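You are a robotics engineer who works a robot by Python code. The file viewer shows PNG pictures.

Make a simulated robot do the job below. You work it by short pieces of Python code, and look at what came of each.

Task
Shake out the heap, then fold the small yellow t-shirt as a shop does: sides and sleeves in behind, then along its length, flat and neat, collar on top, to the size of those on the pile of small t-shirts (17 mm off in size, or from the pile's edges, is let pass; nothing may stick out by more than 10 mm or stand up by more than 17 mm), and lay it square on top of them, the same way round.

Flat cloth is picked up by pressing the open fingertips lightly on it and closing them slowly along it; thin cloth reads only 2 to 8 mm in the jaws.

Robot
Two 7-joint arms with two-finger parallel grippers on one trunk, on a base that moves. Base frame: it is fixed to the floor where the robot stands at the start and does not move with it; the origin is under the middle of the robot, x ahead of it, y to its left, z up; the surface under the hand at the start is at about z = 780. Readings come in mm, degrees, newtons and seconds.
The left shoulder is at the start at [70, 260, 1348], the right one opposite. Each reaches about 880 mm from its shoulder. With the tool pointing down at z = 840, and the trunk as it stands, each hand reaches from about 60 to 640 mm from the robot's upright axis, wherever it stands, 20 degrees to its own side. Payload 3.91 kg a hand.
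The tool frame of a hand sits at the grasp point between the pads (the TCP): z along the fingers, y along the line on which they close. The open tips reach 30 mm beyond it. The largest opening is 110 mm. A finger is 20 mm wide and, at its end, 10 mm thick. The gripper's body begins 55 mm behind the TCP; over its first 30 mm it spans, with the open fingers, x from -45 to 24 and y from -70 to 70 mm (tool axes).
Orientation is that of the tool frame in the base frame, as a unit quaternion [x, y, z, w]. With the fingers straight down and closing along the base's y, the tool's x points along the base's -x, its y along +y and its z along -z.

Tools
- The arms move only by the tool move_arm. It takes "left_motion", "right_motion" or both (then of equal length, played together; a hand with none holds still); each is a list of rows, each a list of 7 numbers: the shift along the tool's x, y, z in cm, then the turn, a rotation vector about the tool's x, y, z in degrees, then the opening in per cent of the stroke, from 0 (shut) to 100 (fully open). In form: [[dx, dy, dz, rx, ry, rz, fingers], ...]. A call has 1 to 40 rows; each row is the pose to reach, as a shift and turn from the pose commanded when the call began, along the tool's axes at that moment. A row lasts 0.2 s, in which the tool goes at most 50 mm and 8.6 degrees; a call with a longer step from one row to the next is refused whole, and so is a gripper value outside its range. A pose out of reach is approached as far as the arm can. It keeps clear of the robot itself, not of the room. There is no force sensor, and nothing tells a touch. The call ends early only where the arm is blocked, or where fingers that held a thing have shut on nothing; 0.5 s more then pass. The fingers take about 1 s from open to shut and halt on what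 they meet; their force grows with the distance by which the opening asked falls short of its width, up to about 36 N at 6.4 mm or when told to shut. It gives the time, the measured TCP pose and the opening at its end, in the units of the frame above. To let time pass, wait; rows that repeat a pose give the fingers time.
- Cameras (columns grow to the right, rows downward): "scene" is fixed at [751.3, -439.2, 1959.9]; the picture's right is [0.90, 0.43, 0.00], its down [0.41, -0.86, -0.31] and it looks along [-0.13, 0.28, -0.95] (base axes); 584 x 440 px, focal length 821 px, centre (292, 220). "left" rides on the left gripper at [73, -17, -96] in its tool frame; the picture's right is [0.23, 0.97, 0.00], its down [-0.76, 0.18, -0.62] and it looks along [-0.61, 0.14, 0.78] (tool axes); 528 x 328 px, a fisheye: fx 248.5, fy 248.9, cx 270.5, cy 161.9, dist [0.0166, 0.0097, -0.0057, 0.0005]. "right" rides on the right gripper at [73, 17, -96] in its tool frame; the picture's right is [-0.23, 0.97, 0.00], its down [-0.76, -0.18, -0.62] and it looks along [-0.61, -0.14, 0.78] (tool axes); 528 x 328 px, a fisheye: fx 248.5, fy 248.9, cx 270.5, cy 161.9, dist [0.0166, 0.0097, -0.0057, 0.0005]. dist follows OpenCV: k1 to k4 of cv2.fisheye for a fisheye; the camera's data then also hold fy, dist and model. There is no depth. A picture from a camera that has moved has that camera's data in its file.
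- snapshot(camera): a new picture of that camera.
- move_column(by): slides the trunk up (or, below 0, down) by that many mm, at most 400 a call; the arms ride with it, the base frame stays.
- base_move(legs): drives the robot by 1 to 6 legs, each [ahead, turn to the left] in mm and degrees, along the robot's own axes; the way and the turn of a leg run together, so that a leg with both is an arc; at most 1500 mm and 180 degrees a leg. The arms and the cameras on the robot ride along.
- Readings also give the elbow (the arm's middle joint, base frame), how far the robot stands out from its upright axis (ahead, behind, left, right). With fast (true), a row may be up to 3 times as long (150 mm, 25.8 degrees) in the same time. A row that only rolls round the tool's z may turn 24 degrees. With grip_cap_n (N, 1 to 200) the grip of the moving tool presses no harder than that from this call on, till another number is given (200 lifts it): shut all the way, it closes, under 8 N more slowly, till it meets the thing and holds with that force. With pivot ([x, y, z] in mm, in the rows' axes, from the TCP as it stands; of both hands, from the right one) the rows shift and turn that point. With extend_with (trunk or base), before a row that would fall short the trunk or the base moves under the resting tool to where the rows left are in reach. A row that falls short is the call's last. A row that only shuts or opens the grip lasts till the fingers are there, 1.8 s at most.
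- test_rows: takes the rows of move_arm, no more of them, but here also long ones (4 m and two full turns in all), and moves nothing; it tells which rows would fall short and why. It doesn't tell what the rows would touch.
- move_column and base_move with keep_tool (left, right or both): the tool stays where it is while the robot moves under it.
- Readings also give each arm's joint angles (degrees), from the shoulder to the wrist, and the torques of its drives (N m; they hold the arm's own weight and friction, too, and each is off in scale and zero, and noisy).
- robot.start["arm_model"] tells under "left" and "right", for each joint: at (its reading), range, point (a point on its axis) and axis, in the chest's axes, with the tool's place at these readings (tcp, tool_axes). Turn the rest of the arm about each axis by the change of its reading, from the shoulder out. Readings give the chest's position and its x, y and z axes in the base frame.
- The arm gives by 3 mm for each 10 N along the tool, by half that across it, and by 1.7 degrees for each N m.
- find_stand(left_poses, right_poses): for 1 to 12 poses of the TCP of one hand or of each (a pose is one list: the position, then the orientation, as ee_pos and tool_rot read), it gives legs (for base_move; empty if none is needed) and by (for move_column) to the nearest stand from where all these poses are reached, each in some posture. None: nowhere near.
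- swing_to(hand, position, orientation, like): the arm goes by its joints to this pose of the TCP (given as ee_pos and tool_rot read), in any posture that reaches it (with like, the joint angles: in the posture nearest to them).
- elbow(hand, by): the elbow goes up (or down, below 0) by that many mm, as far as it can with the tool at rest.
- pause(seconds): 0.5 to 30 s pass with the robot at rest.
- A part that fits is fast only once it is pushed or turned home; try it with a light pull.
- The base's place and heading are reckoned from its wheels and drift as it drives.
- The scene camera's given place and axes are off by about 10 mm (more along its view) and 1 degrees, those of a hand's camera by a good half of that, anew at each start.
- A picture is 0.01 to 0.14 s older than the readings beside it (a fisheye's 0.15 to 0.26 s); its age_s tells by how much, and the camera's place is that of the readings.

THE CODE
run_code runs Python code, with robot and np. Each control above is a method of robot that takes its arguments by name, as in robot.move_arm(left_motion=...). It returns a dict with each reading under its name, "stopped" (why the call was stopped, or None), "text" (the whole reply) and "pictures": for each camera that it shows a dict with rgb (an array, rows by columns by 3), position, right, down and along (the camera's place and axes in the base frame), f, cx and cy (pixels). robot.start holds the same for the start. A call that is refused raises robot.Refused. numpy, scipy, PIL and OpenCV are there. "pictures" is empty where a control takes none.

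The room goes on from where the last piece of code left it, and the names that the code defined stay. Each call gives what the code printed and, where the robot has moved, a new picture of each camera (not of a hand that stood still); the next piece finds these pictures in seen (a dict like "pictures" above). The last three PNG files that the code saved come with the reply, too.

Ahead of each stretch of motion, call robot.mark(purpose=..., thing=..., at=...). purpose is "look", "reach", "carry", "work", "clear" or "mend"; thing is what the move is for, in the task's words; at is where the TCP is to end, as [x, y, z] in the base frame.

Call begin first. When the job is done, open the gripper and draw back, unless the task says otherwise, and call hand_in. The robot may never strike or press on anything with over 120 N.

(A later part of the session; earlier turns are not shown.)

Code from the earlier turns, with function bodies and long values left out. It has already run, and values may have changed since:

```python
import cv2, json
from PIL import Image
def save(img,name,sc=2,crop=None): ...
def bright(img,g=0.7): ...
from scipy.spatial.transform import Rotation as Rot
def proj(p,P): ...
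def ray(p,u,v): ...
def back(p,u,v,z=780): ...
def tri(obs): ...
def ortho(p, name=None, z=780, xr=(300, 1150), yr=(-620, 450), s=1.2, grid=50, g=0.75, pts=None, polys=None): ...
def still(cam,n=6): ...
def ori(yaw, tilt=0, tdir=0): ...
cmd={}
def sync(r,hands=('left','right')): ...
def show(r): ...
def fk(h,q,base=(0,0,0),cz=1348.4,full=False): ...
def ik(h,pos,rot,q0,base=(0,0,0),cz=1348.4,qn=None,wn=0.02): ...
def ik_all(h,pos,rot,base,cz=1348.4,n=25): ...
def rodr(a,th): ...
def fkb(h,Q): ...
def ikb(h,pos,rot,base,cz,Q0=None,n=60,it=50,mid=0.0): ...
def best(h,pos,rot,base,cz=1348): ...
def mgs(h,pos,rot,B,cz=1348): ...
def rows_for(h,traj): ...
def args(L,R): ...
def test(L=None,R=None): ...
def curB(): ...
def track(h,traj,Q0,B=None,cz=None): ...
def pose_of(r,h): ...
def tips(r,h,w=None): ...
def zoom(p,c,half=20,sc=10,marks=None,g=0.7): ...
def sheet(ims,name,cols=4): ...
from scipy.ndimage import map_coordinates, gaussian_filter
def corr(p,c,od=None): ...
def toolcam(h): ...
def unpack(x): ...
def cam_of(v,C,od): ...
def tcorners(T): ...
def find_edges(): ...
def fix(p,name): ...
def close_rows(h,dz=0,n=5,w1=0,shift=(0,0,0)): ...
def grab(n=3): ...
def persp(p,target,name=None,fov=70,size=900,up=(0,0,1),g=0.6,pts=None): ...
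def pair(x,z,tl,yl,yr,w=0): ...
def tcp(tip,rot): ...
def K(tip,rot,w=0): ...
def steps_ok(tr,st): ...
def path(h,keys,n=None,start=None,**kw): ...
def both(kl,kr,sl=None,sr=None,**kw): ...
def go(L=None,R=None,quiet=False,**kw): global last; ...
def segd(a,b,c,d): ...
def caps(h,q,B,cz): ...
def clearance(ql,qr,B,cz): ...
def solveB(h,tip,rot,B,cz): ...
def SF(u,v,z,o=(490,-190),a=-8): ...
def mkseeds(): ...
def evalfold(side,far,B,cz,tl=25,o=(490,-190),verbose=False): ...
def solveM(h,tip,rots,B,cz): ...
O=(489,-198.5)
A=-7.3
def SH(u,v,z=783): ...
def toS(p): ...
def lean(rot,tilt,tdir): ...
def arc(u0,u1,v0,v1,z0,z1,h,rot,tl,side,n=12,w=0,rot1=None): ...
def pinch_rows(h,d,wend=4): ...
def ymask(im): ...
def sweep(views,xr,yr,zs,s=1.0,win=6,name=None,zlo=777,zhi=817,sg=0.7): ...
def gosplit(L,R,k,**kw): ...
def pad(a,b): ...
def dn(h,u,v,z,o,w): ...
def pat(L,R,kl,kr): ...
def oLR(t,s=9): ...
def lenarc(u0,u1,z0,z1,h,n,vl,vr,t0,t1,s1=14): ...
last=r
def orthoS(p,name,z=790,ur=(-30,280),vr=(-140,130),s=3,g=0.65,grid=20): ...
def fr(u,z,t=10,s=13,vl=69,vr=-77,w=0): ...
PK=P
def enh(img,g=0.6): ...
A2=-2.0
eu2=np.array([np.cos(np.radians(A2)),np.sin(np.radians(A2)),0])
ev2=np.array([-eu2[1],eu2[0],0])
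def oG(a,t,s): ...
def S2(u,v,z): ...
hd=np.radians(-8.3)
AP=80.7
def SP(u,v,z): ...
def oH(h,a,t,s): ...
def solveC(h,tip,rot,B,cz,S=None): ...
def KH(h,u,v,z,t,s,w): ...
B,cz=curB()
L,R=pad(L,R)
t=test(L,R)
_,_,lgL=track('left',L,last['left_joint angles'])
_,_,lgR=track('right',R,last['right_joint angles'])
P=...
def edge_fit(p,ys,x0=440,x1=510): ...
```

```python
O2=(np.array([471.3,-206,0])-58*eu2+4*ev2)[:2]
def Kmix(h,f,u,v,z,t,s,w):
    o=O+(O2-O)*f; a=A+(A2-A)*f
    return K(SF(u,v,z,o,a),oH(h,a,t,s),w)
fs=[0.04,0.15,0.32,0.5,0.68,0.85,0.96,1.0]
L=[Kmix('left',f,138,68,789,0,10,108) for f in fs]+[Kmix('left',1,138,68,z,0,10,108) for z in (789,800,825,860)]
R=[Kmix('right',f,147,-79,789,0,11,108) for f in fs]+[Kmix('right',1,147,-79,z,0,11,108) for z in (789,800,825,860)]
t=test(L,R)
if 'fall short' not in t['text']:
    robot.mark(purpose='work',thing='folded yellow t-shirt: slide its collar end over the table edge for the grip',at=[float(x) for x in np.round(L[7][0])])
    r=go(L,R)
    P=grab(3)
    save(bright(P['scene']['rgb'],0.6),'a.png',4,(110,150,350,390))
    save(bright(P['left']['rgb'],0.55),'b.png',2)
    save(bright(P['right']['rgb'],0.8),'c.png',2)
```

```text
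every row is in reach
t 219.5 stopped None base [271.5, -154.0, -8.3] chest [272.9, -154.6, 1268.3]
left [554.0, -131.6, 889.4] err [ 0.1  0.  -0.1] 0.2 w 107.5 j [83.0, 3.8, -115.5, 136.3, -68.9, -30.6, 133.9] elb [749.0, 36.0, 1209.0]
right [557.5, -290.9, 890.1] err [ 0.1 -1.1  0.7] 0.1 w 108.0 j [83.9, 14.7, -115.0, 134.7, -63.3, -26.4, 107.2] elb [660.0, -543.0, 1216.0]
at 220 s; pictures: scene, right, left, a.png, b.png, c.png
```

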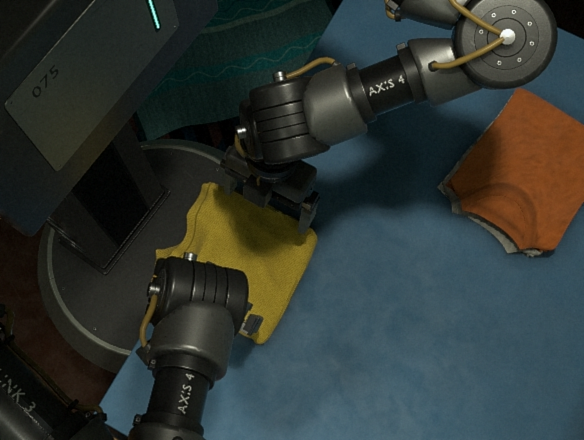

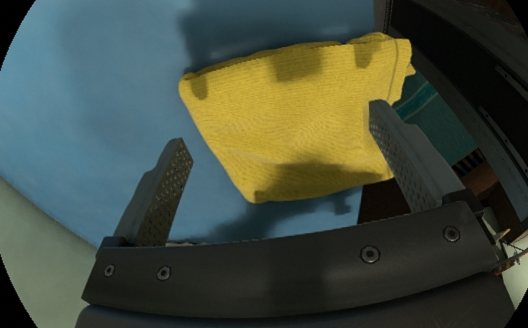

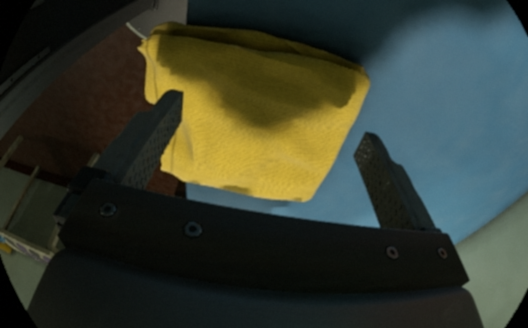

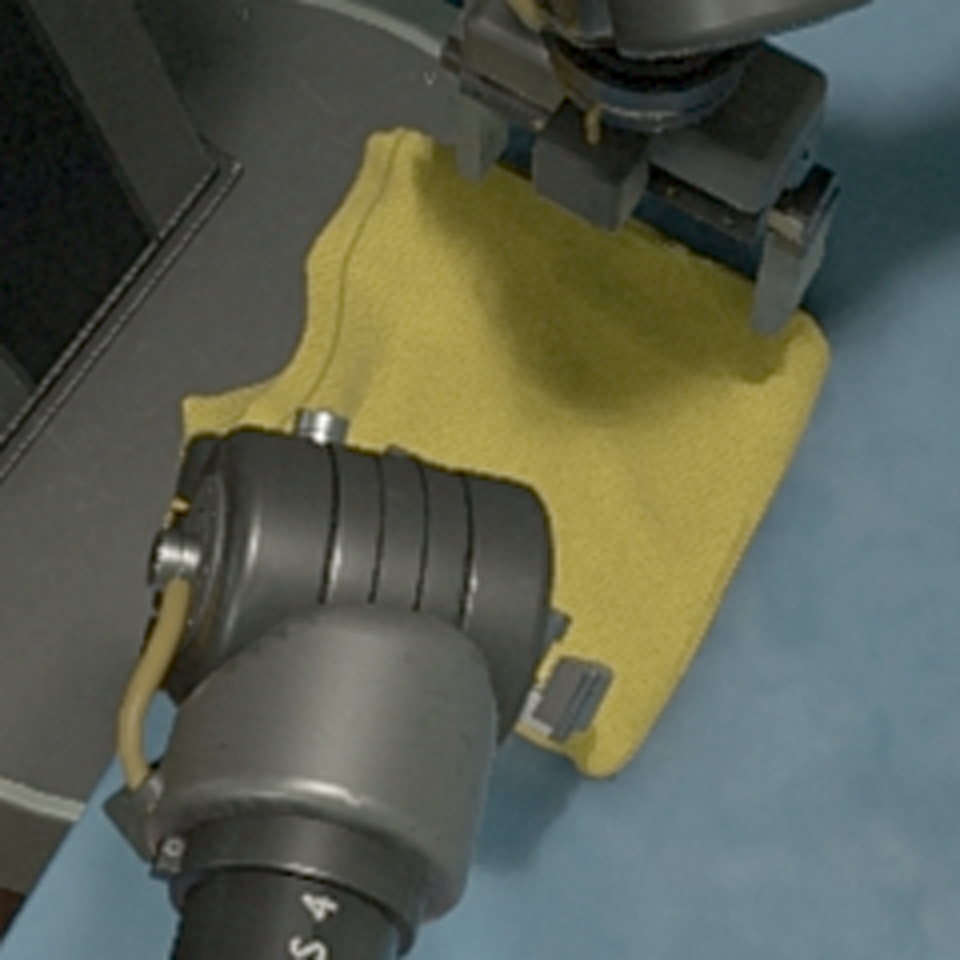

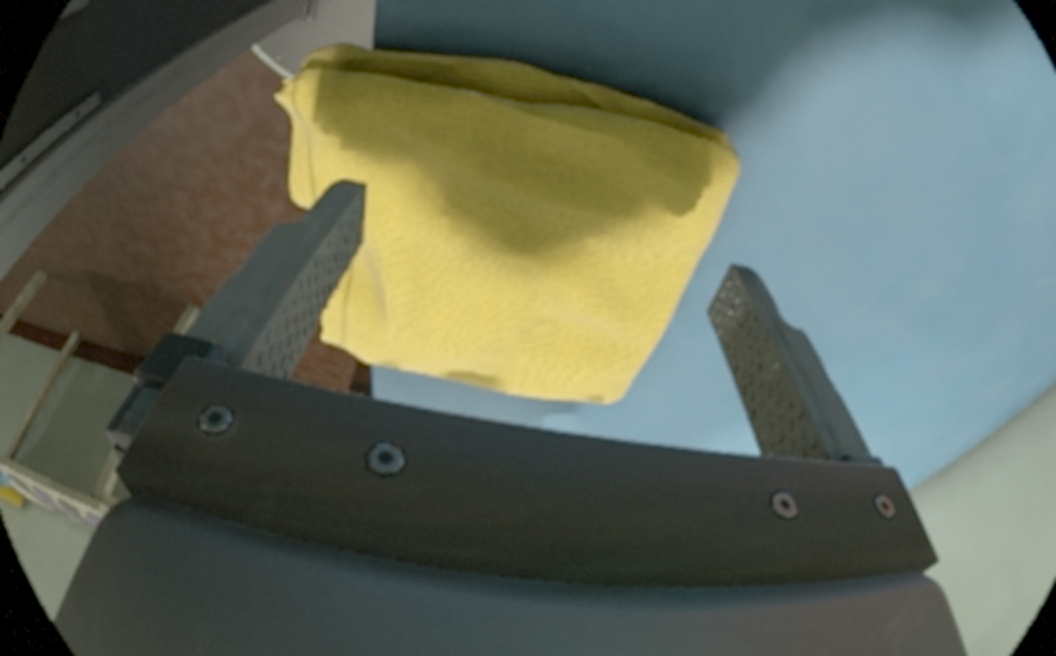

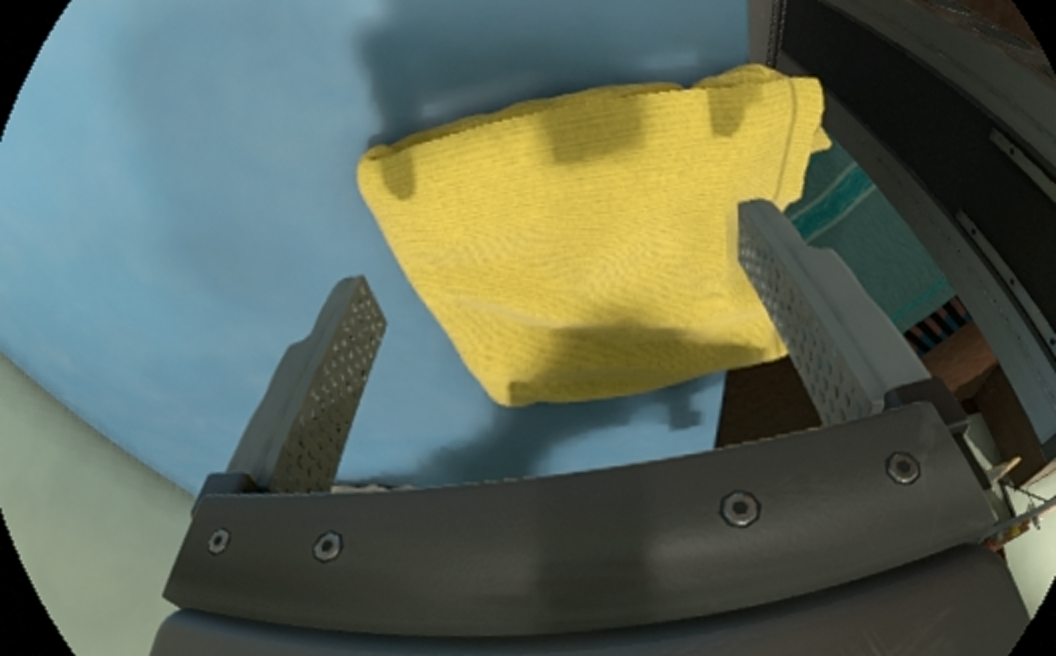

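```python
def orthoF(p,name,o,a,z=790,ur=(-30,260),vr=(-130,130),s=3,g=0.65,grid=20,polys=None):
    H=int((ur[1]-ur[0])*s);W=int((vr[1]-vr[0])*s)
    U=ur[1]-np.arange(H)/s; V=vr[1]-np.arange(W)/s
    e1=np.array([np.cos(np.radians(a)),np.sin(np.radians(a)),0]); e2=np.array([-e1[1],e1[0],0])
    Pw=np.array([o[0],o[1],z])[None,None,:]+U[:,None,None]*e1+V[None,:,None]*e2
    uv=proj(p,Pw).astype(np.float32)
    im=cv2.remap(bright(p['rgb'],g),uv[...,0],uv[...,1],cv2.INTER_CUBIC); raw=im.copy(); ov=im.copy()
    us=range(int(np.ceil(ur[0]/grid))*grid,ur[1]+1,grid); vs=range(int(np.ceil(vr[0]/grid))*grid,vr[1]+1,grid)
    for u in us: cv2.line(ov,(0,int((ur[1]-u)*s)),(W,int((ur[1]-u)*s)),(255,255,255),1)
    for v in vs: cv2.line(ov,(int((vr[1]-v)*s),0),(int((vr[1]-v)*s),H),(255,255,255),1)
    im=cv2.addWeighted(ov,0.2,im,0.8,0)
    for u in us: cv2.putText(im,str(u),(2,int((ur[1]-u)*s)-2),0,0.42,(255,255,255),1)
    for v in vs: cv2.putText(im,str(v),(int((vr[1]-v)*s)+1,12),0,0.42,(255,255,255),1)
    for pl in (polys or []): cv2.polylines(im,[np.array([(int((vr[1]-q[1])*s),int((ur[1]-q[0])*s)) for q in pl])],True,(255,0,255),1)
    if name: Image.fromarray(im).save(name)
    return im
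PK2=P
orthoF(P['scene'],'a.png',O2,A2,z=795)
orthoF(P['left'],'b.png',O2,A2,z=795,g=0.55)
Z,c=sweep([P['left'],P['right']],(410,650),(-315,-100),np.arange(760,822,1.0),name='c.png',zhi=817)
```

```text
at 220 s; pictures: a.png, b.png, c.png
```

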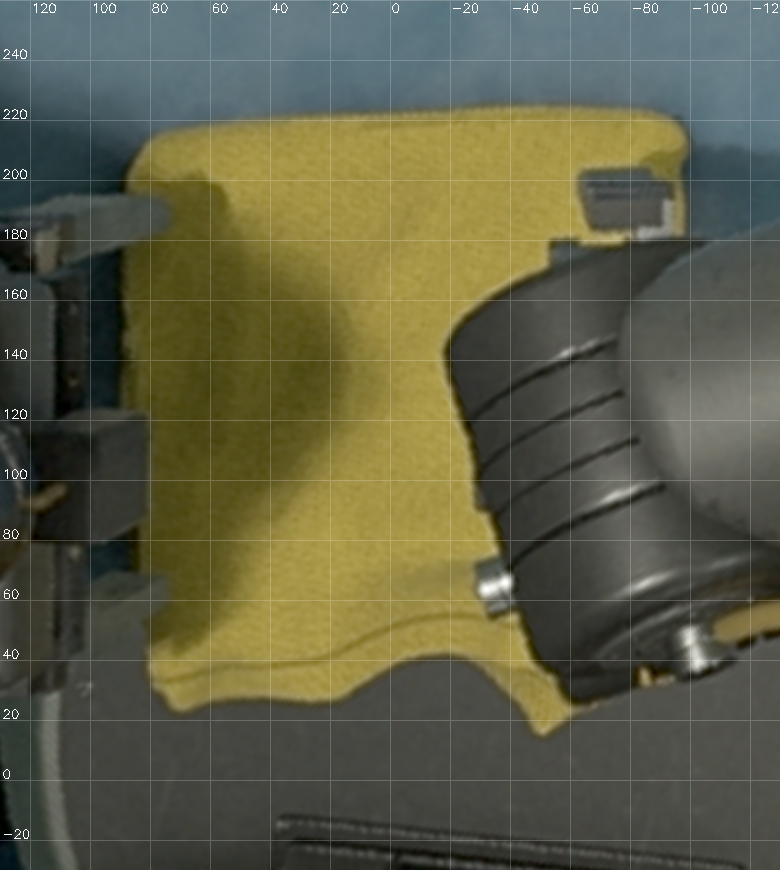

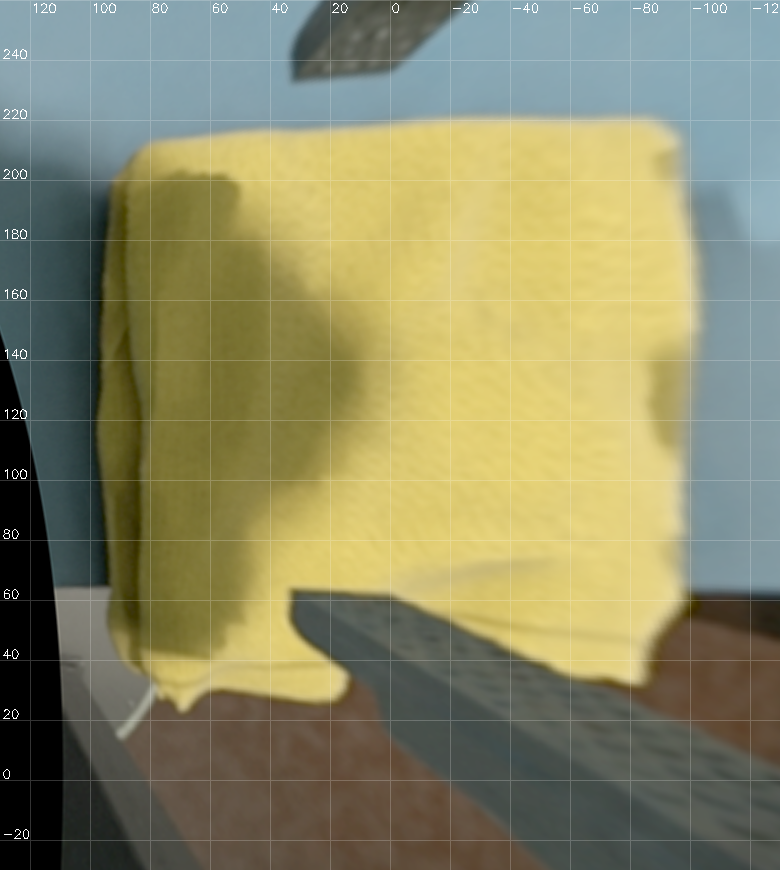

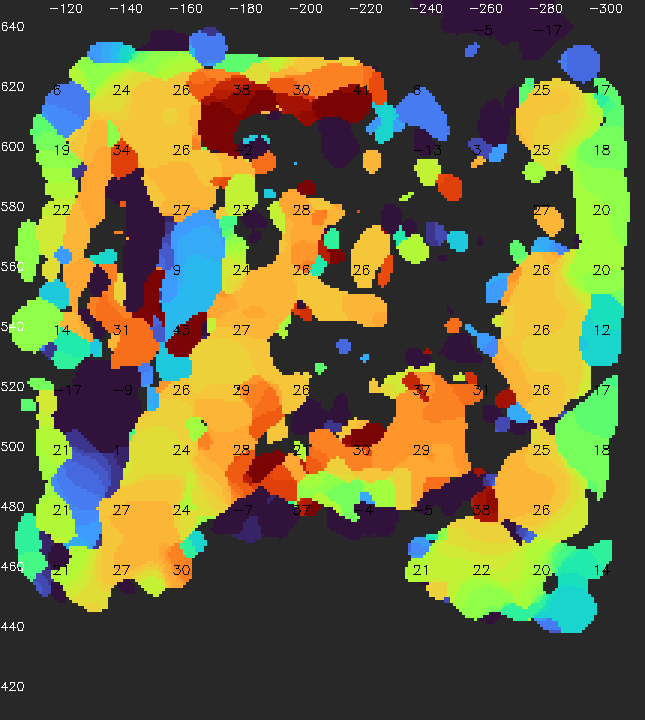

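```python
def rel(k,B,cz):
    Bc,czc=curB()
    Rz=Rot.from_euler('z',Bc[2]-B[2],degrees=True)
    p=Rz.apply(np.array(k[0])-[B[0],B[1],cz])+[Bc[0],Bc[1],czc]
    return (p,Rz*k[1],k[2])
VL,VR=66,-73
def pairG(o,a,u,z,tl,tr,sl,sr,w=0,vc=None,half=None):
    vc=(VL+VR)/2 if vc is None else vc; half=(VL-VR)/2 if half is None else half
    return K(SF(u,vc+half,z,o,a),oH('left',a,tl,sl),w),K(SF(u,vc-half,z,o,a),oH('right',a,tr,sr),w)
def pairC(c,a,z,tl,tr,sl,sr,w=0): return pairG(np.array(c[:2]),a,0,z,tl,tr,sl,sr,w,vc=0)
def seq(B1,B2,cz1,cz2,sl,sr,tc):
    S=[]
    tipc=lambda w: (64-(w/2)*np.cos(np.radians(tc)),794-(w/2)*np.sin(np.radians(tc)))
    S.append((pairG(O2,A2,-20,860,tc*0.5,tc*0.5,sl,sr,90),B1,cz1))
    u,z=tipc(90); S.append((pairG(O2,A2,u-45,z+35,tc,tc,sl,sr,90),B1,cz1))
    S.append((pairG(O2,A2,u,z,tc,tc,sl,sr,90),B1,cz1))
    u,z=tipc(10); S.append((pairG(O2,A2,u,z,tc,tc,sl,sr,10),B1,cz1))
    S.append((pairG(O2,A2,90,870,35,35,sl,sr),B1,cz1))
    S.append((pairG(O2,A2,140,950,15,15,sl,sr),B1,cz1))
    S.append((pairG(O2,A2,140,1020,0,0,sl,sr),B1,cz1))
    # after the base move
    c0=S2(140,-3.5,0); d=Rot.from_euler('z',B2[2]-B1[2],degrees=True).apply(c0-[B1[0],B1[1],0])+[B2[0],B2[1],0]; a0=A2+B2[2]-B1[2]
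    c1=SP(185,0,0)
    for f in (0.25,0.5,0.75,1.0):
        S.append((pairC(d+(c1-d)*f,a0+(AP-180-a0)*f,1020-20*f,-20*f,-25*f,sl,sr),B2,cz2))
    for (u,z,t) in ((185,975,-20),(125,900,-25),(64,838,-28),(0,838,-15)):
        S.append((pairC(SP(u,0,0),AP-180,z,t,t-8,sl,sr),B2,cz2))
    return [rel(s[0][0],s[1],s[2]) for s in S],[rel(s[0][1],s[1],s[2]) for s in S]
def Bback(d): return (271.5-d*np.cos(hd),-154-d*np.sin(hd),-8.3)
for d in (200,260,320):
    L,R=seq(Bback(d),(330,80,-21),1340,1340,0,22,55)
    print('---',d); t=test(L,R)
```

```text
--- 200
left hand would fall short: row 1, 2, 3, 4, 5 (row 1: joint 2, 5 at its end (1 is at the shoulder); short by 10.0 mm and 4.0 degrees; another posture of the arm reaches the last pose; with extend_with the robot looks for a place from which the rows are in reach)
--- 260
left hand would fall short: row 2, 3, 4 (row 2: joint 2, 5 at its end (1 is at the shoulder); short by 56.0 mm and 21.0 degrees; another posture of the arm reaches the last pose; with extend_with the robot looks for a place from which the rows are in reach)
--- 320
left hand would fall short: row 2 (row 2: joint 2, 3, 5 at its end (1 is at the shoulder); short by 19.0 mm and 7.0 degrees; another posture of the arm reaches the last pose; with extend_with the robot looks for a place from which the rows are in reach)
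at 220 s; pictures: scene
```

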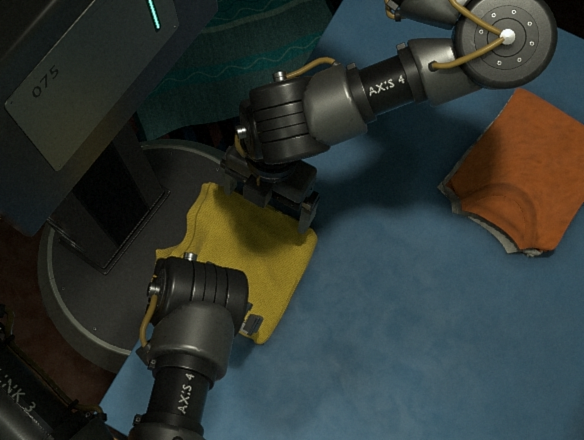

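```python
def qt(L,R): return robot.test_rows(**args(L,R))['text']
def after(B,legs):
    x,y,h=B
    for d,t in legs:
        if abs(t)<1e-6: x+=d*np.cos(np.radians(h)); y+=d*np.sin(np.radians(h))
        else:
            r_=d/np.radians(t); x+=r_*(np.sin(np.radians(h+t))-np.sin(np.radians(h))); y-=r_*(np.cos(np.radians(h+t))-np.cos(np.radians(h)))
        h+=t
    return (x,y,h)
B0=(271.5,-154,-8.3)
for d,tn in ((260,0),(320,0),(260,-8),(300,-8),(260,-15)):
  B1=after(B0,[(-d,tn)])
  for cz1 in (1268,1340):
    for sl,sr in ((4,20),(10,16)):
      L,R=seq(B1,(330,80,-21),cz1,1340,sl,sr,55)
      tx=qt(L,R); print(d,tn,np.round(B1),cz1,sl,sr,'|',' / '.join(l.split('; another')[0][:130] for l in tx.split('\n')))
```

```text
260 0 [  14. -116.   -8.] 1268 4 20 | left hand would fall short: row 2, 3, 4, 5, 14, 15 (row 2: joint 2, 5 at its end (1 is at the shoulder); short by 63.0 mm and 23.0
260 0 [  14. -116.   -8.] 1268 10 16 | left hand would fall short: row 2, 3, 4, 14, 15 (row 2: joint 2, 5 at its end (1 is at the shoulder); short by 57.0 mm and 21.0 de / right hand would fall short: row 2 (row 2: the arm can't take that pose from this posture; short by 54.0 mm and 20.0 degrees
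260 0 [  14. -116.   -8.] 1340 4 20 | left hand would fall short: row 2, 3, 4, 14, 15 (row 2: joint 2, 5 at its end (1 is at the shoulder); short by 52.0 mm and 19.0 de
260 0 [  14. -116.   -8.] 1340 10 16 | left hand would fall short: row 2, 3, 14, 15 (row 2: joint 2, 3, 5 at its end (1 is at the shoulder); short by 45.0 mm and 17.0 de
320 0 [ -45. -108.   -8.] 1268 4 20 | left hand would fall short: row 2, 3, 14, 15 (row 2: joint 2, 5 at its end (1 is at the shoulder); short by 32.0 mm and 12.0 degre
320 0 [ -45. -108.   -8.] 1268 10 16 | left hand would fall short: row 2, 3, 14, 15 (row 2: joint 2, 3, 5 at its end (1 is at the shoulder); short by 26.0 mm and 10.0 de
320 0 [ -45. -108.   -8.] 1340 4 20 | left hand would fall short: row 2, 14, 15 (row 2: joint 3, 5 at its end (1 is at the shoulder); short by 13.0 mm and 5.0 degrees
320 0 [ -45. -108.   -8.] 1340 10 16 | left hand would fall short: row 14, 15 (row 14: joint 3 at its end (1 is at the shoulder); short by 56.0 mm and 3.0 degrees
260 -8 [ 18. -99. -16.] 1268 4 20 | left hand would fall short: row 2, 3, 4, 5, 14, 15 (row 2: joint 2, 5, 7 at its end (1 is at the shoulder); short by 67.0 mm and 2
260 -8 [ 18. -99. -16.] 1268 10 16 | left hand would fall short: row 2, 3, 4, 5, 14, 15 (row 2: joint 5, 7 at its end (1 is at the shoulder); short by 72.0 mm and 26.0
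260 -8 [ 18. -99. -16.] 1340 4 20 | left hand would fall short: row 2, 3, 4, 5, 14, 15 (row 2: joint 2, 3, 5 at its end (1 is at the shoulder); short by 57.0 mm and 2
260 -8 [ 18. -99. -16.] 1340 10 16 | left hand would fall short: row 2, 3, 4, 14, 15 (row 2: joint 3, 5 at its end (1 is at the shoulder); short by 57.0 mm and 21.0 de
300 -8 [-21. -90. -16.] 1268 4 20 | left hand would fall short: row 2, 3, 4, 14, 15 (row 2: joint 2, 5 at its end (1 is at the shoulder); short by 48.0 mm and 18.0 de
300 -8 [-21. -90. -16.] 1268 10 16 | left hand would fall short: row 2, 3, 4, 14, 15 (row 2: joint 2, 3, 5, 7 at its end (1 is at the shoulder); short by 47.0 mm and 1
300 -8 [-21. -90. -16.] 1340 4 20 | left hand would fall short: row 2, 3, 14, 15 (row 2: joint 3, 5 at its end (1 is at the shoulder); short by 40.0 mm and 15.0 degre
300 -8 [-21. -90. -16.] 1340 10 16 | left hand would fall short: row 2, 3, 14, 15 (row 2: joint 3, 5 at its end (1 is at the shoulder); short by 38.0 mm and 14.0 degre
260 -15 [ 22. -83. -23.] 1268 4 20 | left hand would fall short: row 1, 2, 3, 4, 5, 14, 15 (row 1: joint 2, 7 at its end (1 is at the shoulder); short by 11.0 mm and 5
260 -15 [ 22. -83. -23.] 1268 10 16 | left hand would fall short: row 1, 2, 3, 4, 5, 14, 15 (row 1: joint 2, 7 at its end (1 is at the shoulder); short by 13.0 mm and 6
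260 -15 [ 22. -83. -23.] 1340 4 20 | left hand would fall short: row 2, 3, 4, 5, 14, 15 (row 2: joint 5, 7 at its end (1 is at the shoulder); short by 71.0 mm and 26.0
260 -15 [ 22. -83. -23.] 1340 10 16 | left hand would fall short: row 2, 3, 4, 5, 14, 15 (row 2: joint 5, 7 at its end (1 is at the shoulder); short by 74.0 mm and 27.0
at 220 s; pictures: scene
```

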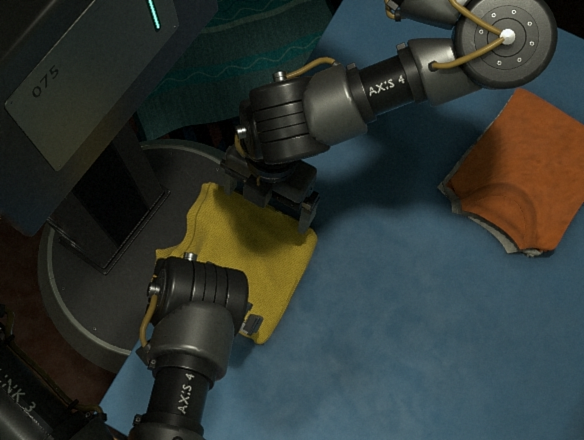

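```python
def short(tx): return ' / '.join(l.split('; another')[0].replace(' hand would fall short','').replace('(1 is at the shoulder)','')[:110] for l in tx.split('\n'))
for d,tn in ((300,0),(340,0),(380,0),(300,6),(340,6)):
  B1=after(B0,[(-d,tn)])
  for cz1 in (1340,1400):
    for sl,sr in ((2,20),):
     for tc in (50,58):
      L,R=seq(B1,(330,80,-21),cz1,1340,sl,sr,tc)
      print(d,tn,np.round(B1),cz1,sl,sr,tc,'|',short(qt(L,R)))
```

```text
300 0 [ -25. -111.   -8.] 1340 2 20 50 | left: row 2, 14 (row 2: joint 2, 3, 5 at its end ; short by 14.0 mm and 5.0 degrees
300 0 [ -25. -111.   -8.] 1340 2 20 58 | left: row 2, 3, 14 (row 2: joint 2, 3, 5 at its end ; short by 38.0 mm and 14.0 degrees
300 0 [ -25. -111.   -8.] 1400 2 20 50 | left: row 14 (row 14: joint 3 at its end ; short by 12.0 mm and 0.0 degrees
300 0 [ -25. -111.   -8.] 1400 2 20 58 | left: row 14 (row 14: joint 3 at its end ; short by 12.0 mm and 0.0 degrees
340 0 [ -65. -105.   -8.] 1340 2 20 50 | left: row 14 (row 14: joint 3 at its end ; short by 12.0 mm and 0.0 degrees
340 0 [ -65. -105.   -8.] 1340 2 20 58 | left: row 2, 14 (row 2: joint 3, 5 at its end ; short by 10.0 mm and 4.0 degrees
340 0 [ -65. -105.   -8.] 1400 2 20 50 | left: row 14 (row 14: joint 3 at its end ; short by 12.0 mm and 0.0 degrees
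340 0 [ -65. -105.   -8.] 1400 2 20 58 | left: row 14 (row 14: joint 3 at its end ; short by 12.0 mm and 0.0 degrees
380 0 [-105.  -99.   -8.] 1340 2 20 50 | left: row 14 (row 14: joint 3 at its end ; short by 12.0 mm and 0.0 degrees
380 0 [-105.  -99.   -8.] 1340 2 20 58 | left: row 14 (row 14: joint 3 at its end ; short by 12.0 mm and 0.0 degrees
380 0 [-105.  -99.   -8.] 1400 2 20 50 | left: row 14 (row 14: joint 3 at its end ; short by 12.0 mm and 0.0 degrees
380 0 [-105.  -99.   -8.] 1400 2 20 58 | left: row 14 (row 14: joint 3 at its end ; short by 12.0 mm and 0.0 degrees
300 6 [ -27. -126.   -2.] 1340 2 20 50 | left: row 14 (row 14: joint 3 at its end ; short by 12.0 mm and 0.0 degrees
300 6 [ -27. -126.   -2.] 1340 2 20 58 | left: row 2, 3, 14 (row 2: the arm would meet the robot's body; short by 31.0 mm and 11.0 degrees
300 6 [ -27. -126.   -2.] 1400 2 20 50 | left: row 14 (row 14: joint 3 at its end ; short by 12.0 mm and 0.0 degrees
300 6 [ -27. -126.   -2.] 1400 2 20 58 | left: row 14 (row 14: joint 3 at its end ; short by 12.0 mm and 0.0 degrees
340 6 [ -67. -123.   -2.] 1340 2 20 50 | left: row 14 (row 14: joint 3 at its end ; short by 12.0 mm and 0.0 degrees
340 6 [ -67. -123.   -2.] 1340 2 20 58 | left: row 14 (row 14: joint 3 at its end ; short by 10.0 mm and 0.0 degrees
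340 6 [ -67. -123.   -2.] 1400 2 20 50 | left: row 14 (row 14: joint 3 at its end ; short by 12.0 mm and 0.0 degrees
340 6 [ -67. -123.   -2.] 1400 2 20 58 | left: row 14 (row 14: joint 3 at its end ; short by 12.0 mm and 0.0 degrees
at 220 s; pictures: scene
```

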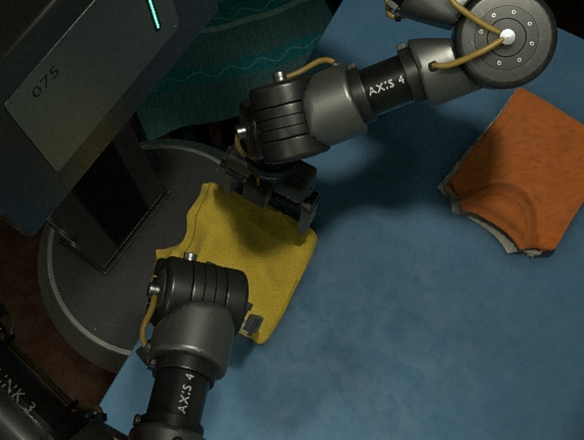

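```python
th=np.radians(np.arange(0,360,10))
circ=lambda B,r=280:[(B[0]+r*np.cos(a),B[1]+r*np.sin(a)) for a in th]
for c,n in (('left','a.png'),('right','b.png'),('scene','c.png')):
    ortho(PK2[c],n,z=0,xr=(-900,700),yr=(-1100,700),s=0.5,grid=200,g=0.55,polys=[circ(after(B0,[(-300,0)])),circ((0,0)),circ((330,80))])
for d,tn in ((240,0),(270,0),(300,0),(240,5),(270,5)):
  B1=after(B0,[(-d,tn)])
  for cz1 in (1420,):
    for sl,sr in ((0,21),):
     for tc in (58,66):
      L,R=seq(B1,(335,70,-22),cz1,1340,sl,sr,tc)
      print(d,tn,np.round(B1),cz1,sl,sr,tc,'|',short(qt(L,R)))
```

```text
240 0 [  34. -119.   -8.] 1420 0 21 58 | left: row 2, 3, 4 (row 2: the arm would meet the robot's body; short by 55.0 mm and 20.0 degrees
240 0 [  34. -119.   -8.] 1420 0 21 66 | left: row 2, 3, 4, 5 (row 2: the arm would meet the robot's body; short by 78.0 mm and 30.0 degrees
270 0 [   4. -115.   -8.] 1420 0 21 58 | every row is in reach
270 0 [   4. -115.   -8.] 1420 0 21 66 | left: row 2, 3, 4 (row 2: the arm would meet the robot's body; short by 55.0 mm and 21.0 degrees
300 0 [ -25. -111.   -8.] 1420 0 21 58 | every row is in reach
300 0 [ -25. -111.   -8.] 1420 0 21 66 | left: row 3 (row 3: joint 3 at its end ; short by 39.0 mm and 0.0 degrees
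240 5 [  33. -130.   -3.] 1420 0 21 58 | left: row 2 (row 2: the arm would meet the robot's body; short by 35.0 mm and 12.0 degrees
240 5 [  33. -130.   -3.] 1420 0 21 66 | left: row 2, 3, 4 (row 2: the arm would meet the robot's body; short by 70.0 mm and 27.0 degrees
270 5 [   3. -127.   -3.] 1420 0 21 58 | every row is in reach
270 5 [   3. -127.   -3.] 1420 0 21 66 | left: row 2, 3, 4 (row 2: the arm would meet the robot's body; short by 14.0 mm and 6.0 degrees
at 220 s; pictures: scene, a.png, b.png, c.png
```

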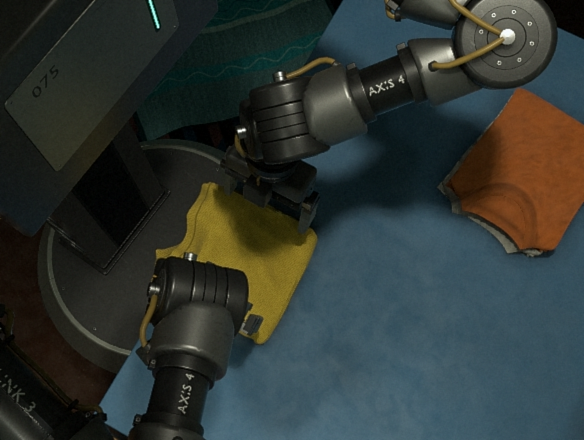

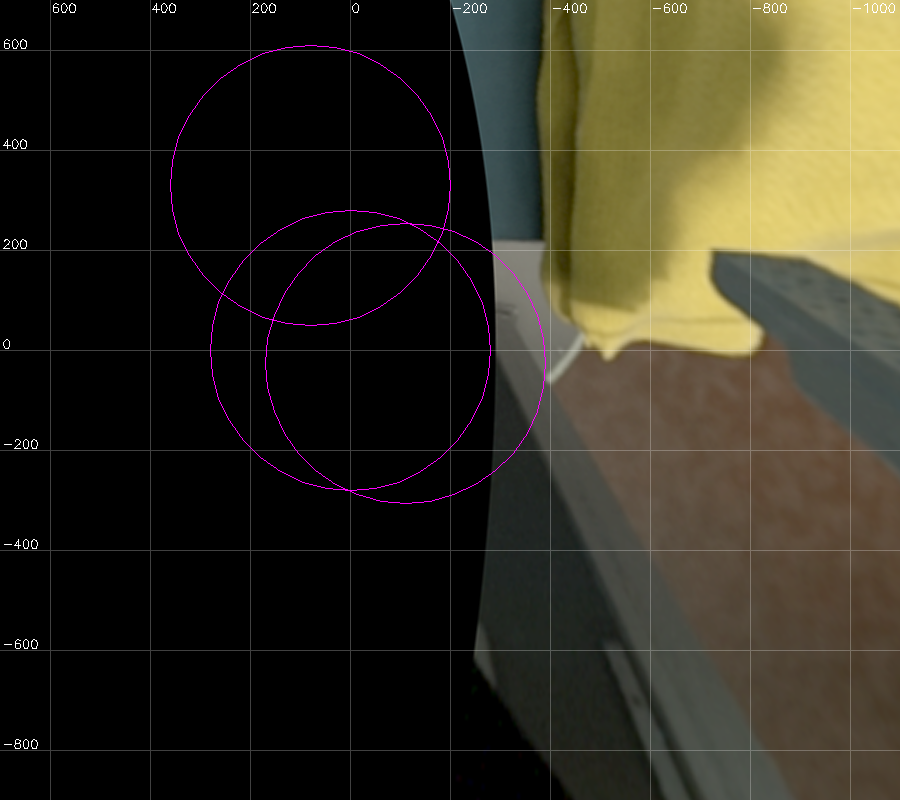

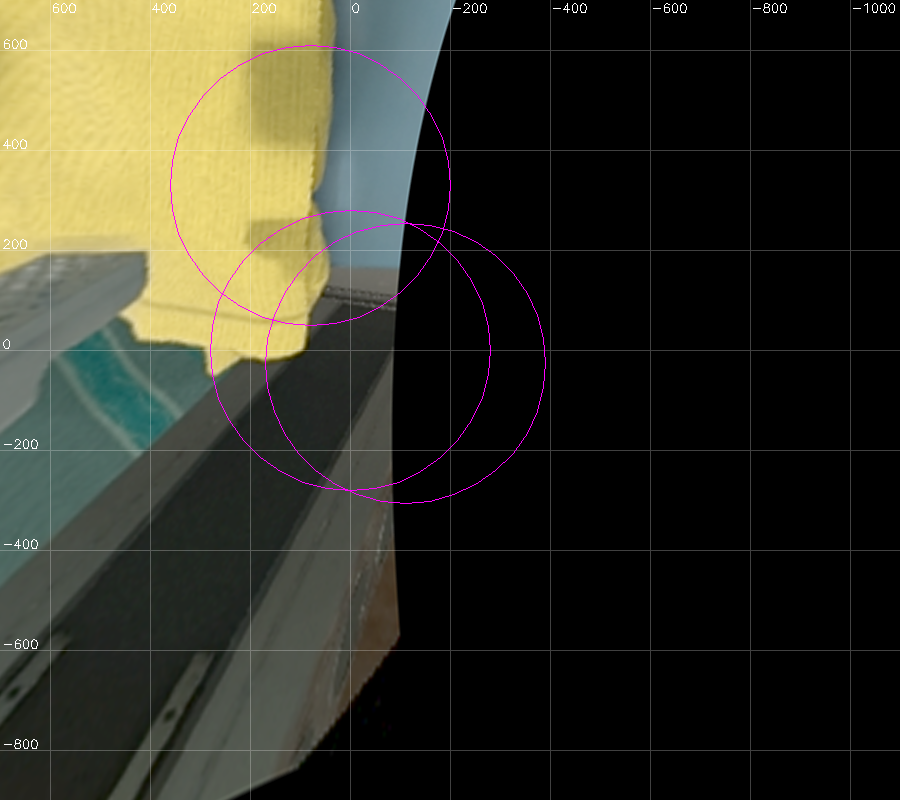

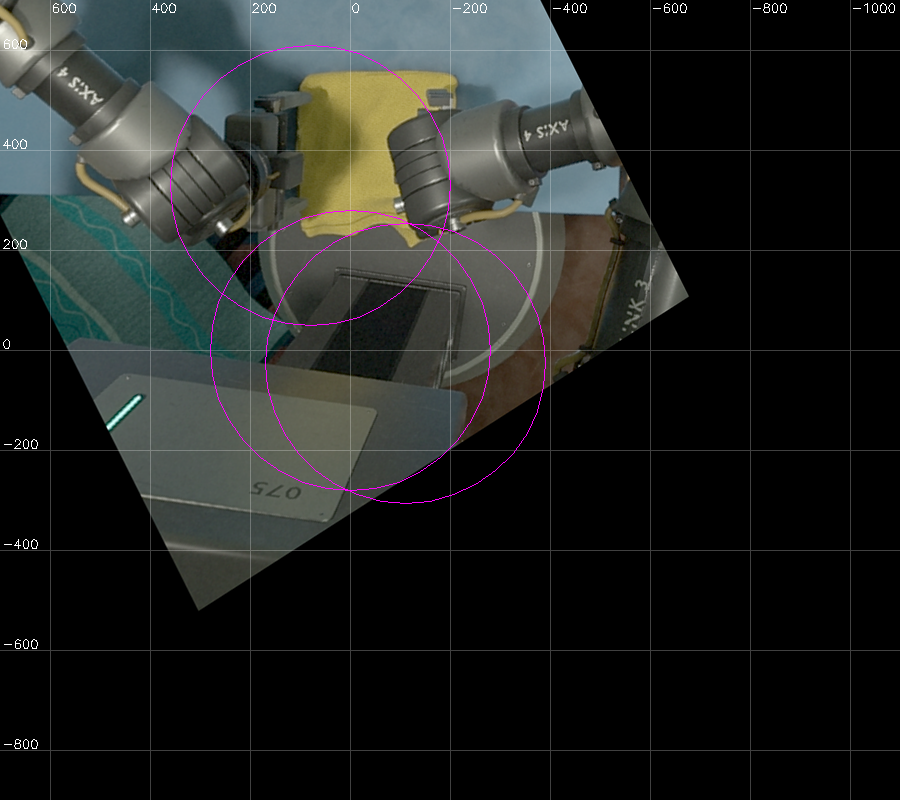

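```python
B1=after(B0,[(-295,0)])
for cz in (1390,1410):
  for B2 in ((345,75,-22),(370,60,-22),(370,90,-22),(385,50,-18),(360,100,-27),(390,70,-26)):
      L,R=seq(B1,B2,cz,cz,0,21,57)
      print(cz,B2,round(np.hypot(B2[0]-547,B2[1]-352)),'|',short(qt(L,R)))
# column front relative to the base centre, from the scene picture
for z in (150,200,250,300):
    pts=[back(PK2['scene'],np.array(q,float),z) for q in ((169,191),(106,275))]
    print(z,[np.round(Rot.from_euler('z',8.3,degrees=True).apply(p-[271.5,-154,0])) for p in pts])
```

```text
1390 (345, 75, -22) 343 | left: row 2, 14 (row 2: the arm would meet the robot's body; short by 15.0 mm and 5.0 degrees
1390 (370, 60, -22) 341 | left: row 2 (row 2: the arm would meet the robot's body; short by 15.0 mm and 5.0 degrees
1390 (370, 90, -22) 316 | left: row 2 (row 2: the arm would meet the robot's body; short by 15.0 mm and 5.0 degrees
1390 (385, 50, -18) 343 | left: row 2 (row 2: the arm would meet the robot's body; short by 15.0 mm and 5.0 degrees
1390 (360, 100, -27) 314 | left: row 2 (row 2: the arm would meet the robot's body; short by 15.0 mm and 5.0 degrees
1390 (390, 70, -26) 323 | left: row 2 (row 2: the arm would meet the robot's body; short by 15.0 mm and 5.0 degrees / right: row 11 (row 11: the arm would meet the robot's body; short by 18.0 mm and 3.0 degrees; the last pose is
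1410 (345, 75, -22) 343 | left: row 14, 15 (row 14: joint 3 at its end ; short by 20.0 mm and 1.0 degrees
1410 (370, 60, -22) 341 | every row is in reach
1410 (370, 90, -22) 316 | left: row 14, 15 (row 14: joint 3 at its end ; short by 13.0 mm and 1.0 degrees
1410 (385, 50, -18) 343 | every row is in reach
1410 (360, 100, -27) 314 | every row is in reach
1410 (390, 70, -26) 323 | right: row 11 (row 11: the arm would meet the robot's body; short by 20.0 mm and 3.0 degrees; the last pose is
Traceback (most recent call last):
  File "code101", line 8, in <module>
    pts=[back(PK2['scene'],np.array(q,float),z) for q in ((169,191),(106,275))]
         ~~~~^^^^^^^^^^^^^^^^^^^^^^^^^^^^^^^^^^
  File "code2", line 22, in back
    d=ray(p,u,v); return p['position']+d*(z-p['position'][2])/d[2]
  File "code2", line 19, in ray
    d=(u-p['cx'])/p['f']*p['right']+(v-p['cy'])/p['f']*p['down']+p['along']
      ~~~~~~~~~~~~~~~~~~^~~~~~~~~~~
ValueError: operands could not be broadcast together with shapes (2,) (3,)
at 220 s; pictures: scene
```

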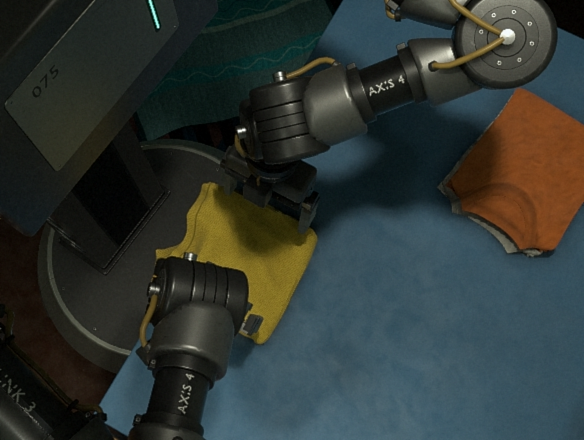

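```python
for z in (150,200,250,300,350):
    pts=[back(PK2['scene'],q[0],q[1],z) for q in ((169,191),(106,275),(44,250),(175,146))]
    print(z,[np.round(Rot.from_euler('z',8.3,degrees=True).apply(p-[271.5,-154,0]))[:2] for p in pts])
save(bright(PK2['scene']['rgb'],0.45),'a.png',3,(0,0,280,380))
```

```text
150 [array([-85., 135.]), array([ -80., -106.]), array([-232., -141.]), array([-142.,  233.])]
200 [array([-69., 126.]), array([ -63., -109.]), array([-212., -143.]), array([-124.,  221.])]
250 [array([-52., 116.]), array([ -47., -112.]), array([-191., -145.]), array([-106.,  208.])]
300 [array([-36., 106.]), array([ -30., -115.]), array([-171., -147.]), array([-88., 196.])]
350 [array([-19.,  96.]), array([ -14., -118.]), array([-150., -149.]), array([-70., 183.])]
at 220 s; pictures: a.png
```

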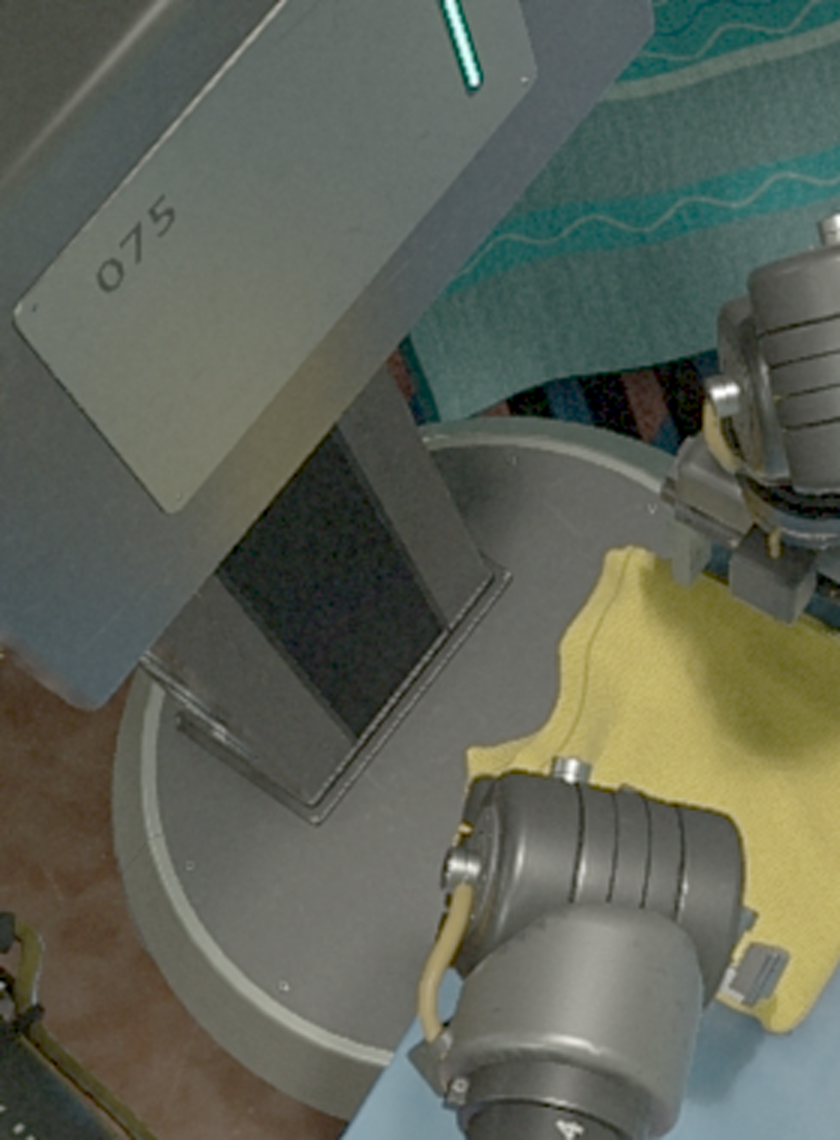

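```python
p0=fix(robot.start['pictures']['scene'],'scene') if 'scene' in robot.start['pictures'] else None
ortho(p0,'a.png',z=0,xr=(-500,700),yr=(-700,900),s=0.55,grid=200,g=0.5,polys=[circ((370,60)),circ((0,0))])
ortho(PK2['scene'],'b.png',z=0,xr=(-500,700),yr=(-700,900),s=0.55,grid=200,g=0.5,polys=[circ((370,60)),circ((0,0))])
ortho(PK['right'],'c.png',z=0,xr=(-500,700),yr=(-700,1500),s=0.45,grid=200,g=0.5,polys=[circ((370,60)),circ((0,0))])
```

```text
at 220 s; pictures: a.png, b.png, c.png
```

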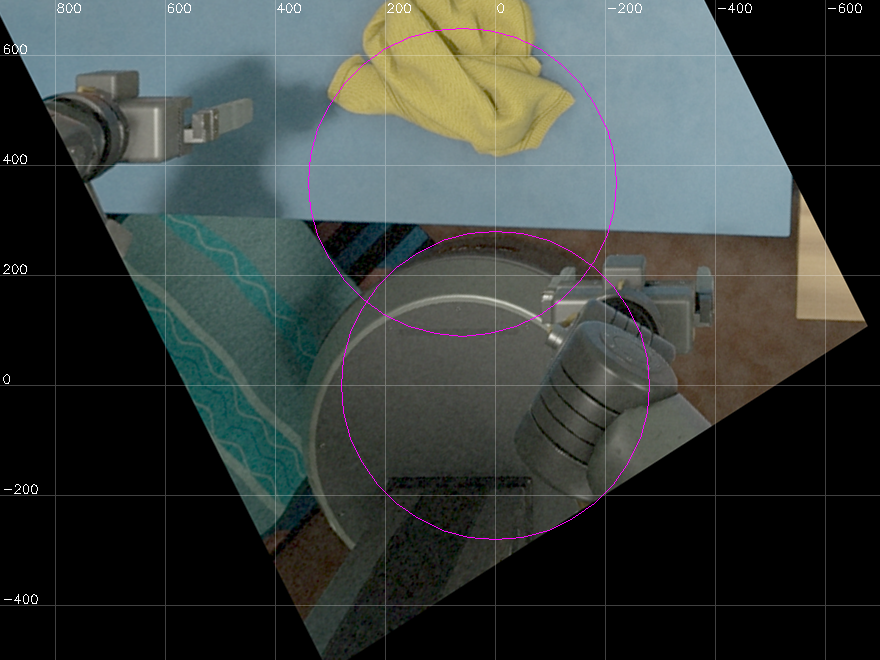

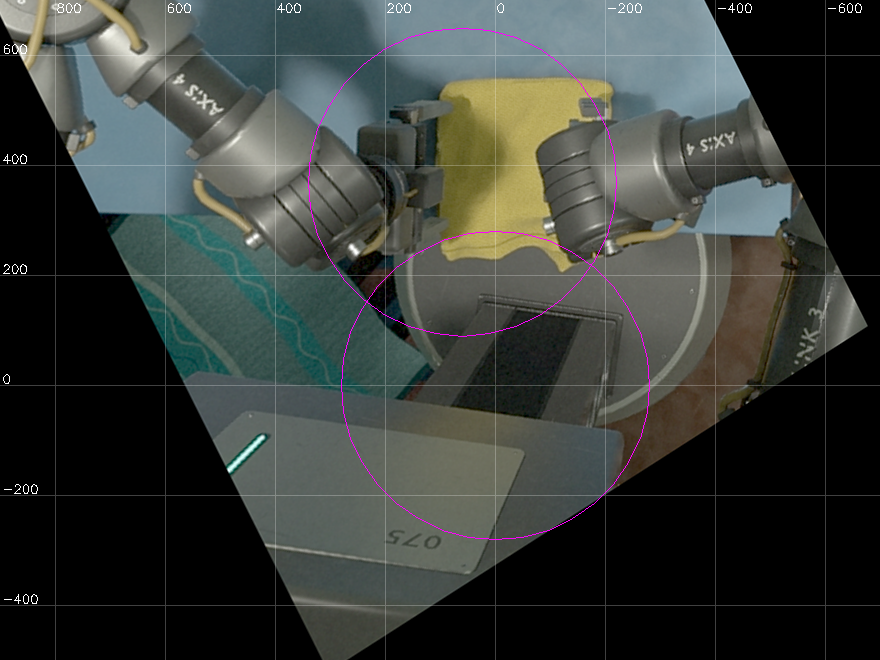

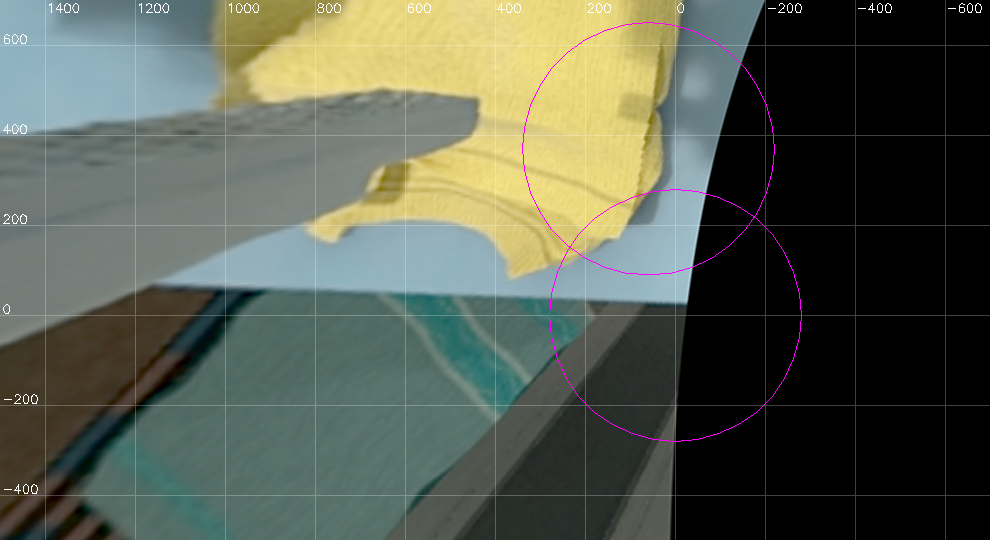

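```python
robot.mark(purpose='reach',thing='collar end of the folded yellow t-shirt',at=[430.,-137.,790.])
r=robot.base_move(legs=[[-300,0]],keep_tool='both'); show(r); last=r; print(r['stopped'])
if not r['stopped']:
    r=robot.move_column(by=float(1412-r['chest position'][2]),keep_tool='both'); show(r); last=r
sync(r)
print(r['text'])
```

```text
t 226.1 stopped None base [-23.1, -115.3, -8.1] chest [-26.4, -114.2, 1269.3]
left [551.5, -131.2, 889.5] err [-2.4  0.4 -0. ] 0.2 w 107.5 j [87.2, 8.8, -111.8, 75.0, -58.2, 5.7, 74.1] elb [457.0, 111.0, 1239.0]
right [556.1, -289.6, 890.6] err [-1.3  0.2  1.2] 0.4 w 108.0 j [87.8, 9.9, -114.2, 67.7, -57.2, 13.4, 55.1] elb [375.0, -470.0, 1242.0]
None
t 228.9 stopped None base [-23.0, -115.3, -8.1] chest [-26.2, -114.2, 1411.9]
left [551.8, -131.5, 888.9] err [-2.1  0.1 -0.6] 0.2 w 107.5 j [72.1, 1.6, -119.0, 52.7, -47.1, 6.8, 63.3] elb [429.0, 69.0, 1281.0]
right [556.2, -289.6, 890.1] err [-1.2  0.2  0.7] 0.4 w 108.0 j [72.1, 0.9, -122.3, 42.6, -46.5, 17.5, 45.6] elb [362.0, -410.0, 1280.0]
time_s: 228.9
left_ee_pos: [551.8, -131.5, 888.9]
left_tool_rot: [0.715, 0.693, -0.062, 0.06]
left_width: 107.5
left_joint angles: [72.1, 1.6, -119.0, 52.7, -47.1, 6.8, 63.3]
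left_joint torques: [32.54, -0.49, 7.94, -0.35, 0.26, -0.03, 0.08]
left_elbow: [429.0, 69.0, 1281.0]
right_ee_pos: [556.2, -289.6, 890.1]
right_tool_rot: [-0.694, 0.714, 0.066, 0.069]
right_width: 108.0
right_joint angles: [72.1, 0.9, -122.3, 42.6, -46.5, 17.5, 45.6]
right_joint torques: [26.31, -0.43, 4.87, -1.36, 0.15, 0.09, 0.0]
right_elbow: [362.0, -410.0, 1280.0]
trunk travel left (down, up): [-922.0, 18.0]
robot x, y, heading: [-23.0, -115.3, -8.1]
stands out: [670.0, 280.0, 330.0, 330.0]
chest position: [-26.2, -114.2, 1411.9]
chest axes: [[0.9905, -0.1374, 0.0], [0.1374, 0.9905, 0.0], [0.0, 0.0, 1.0]]
at 229 s; pictures: scene
```

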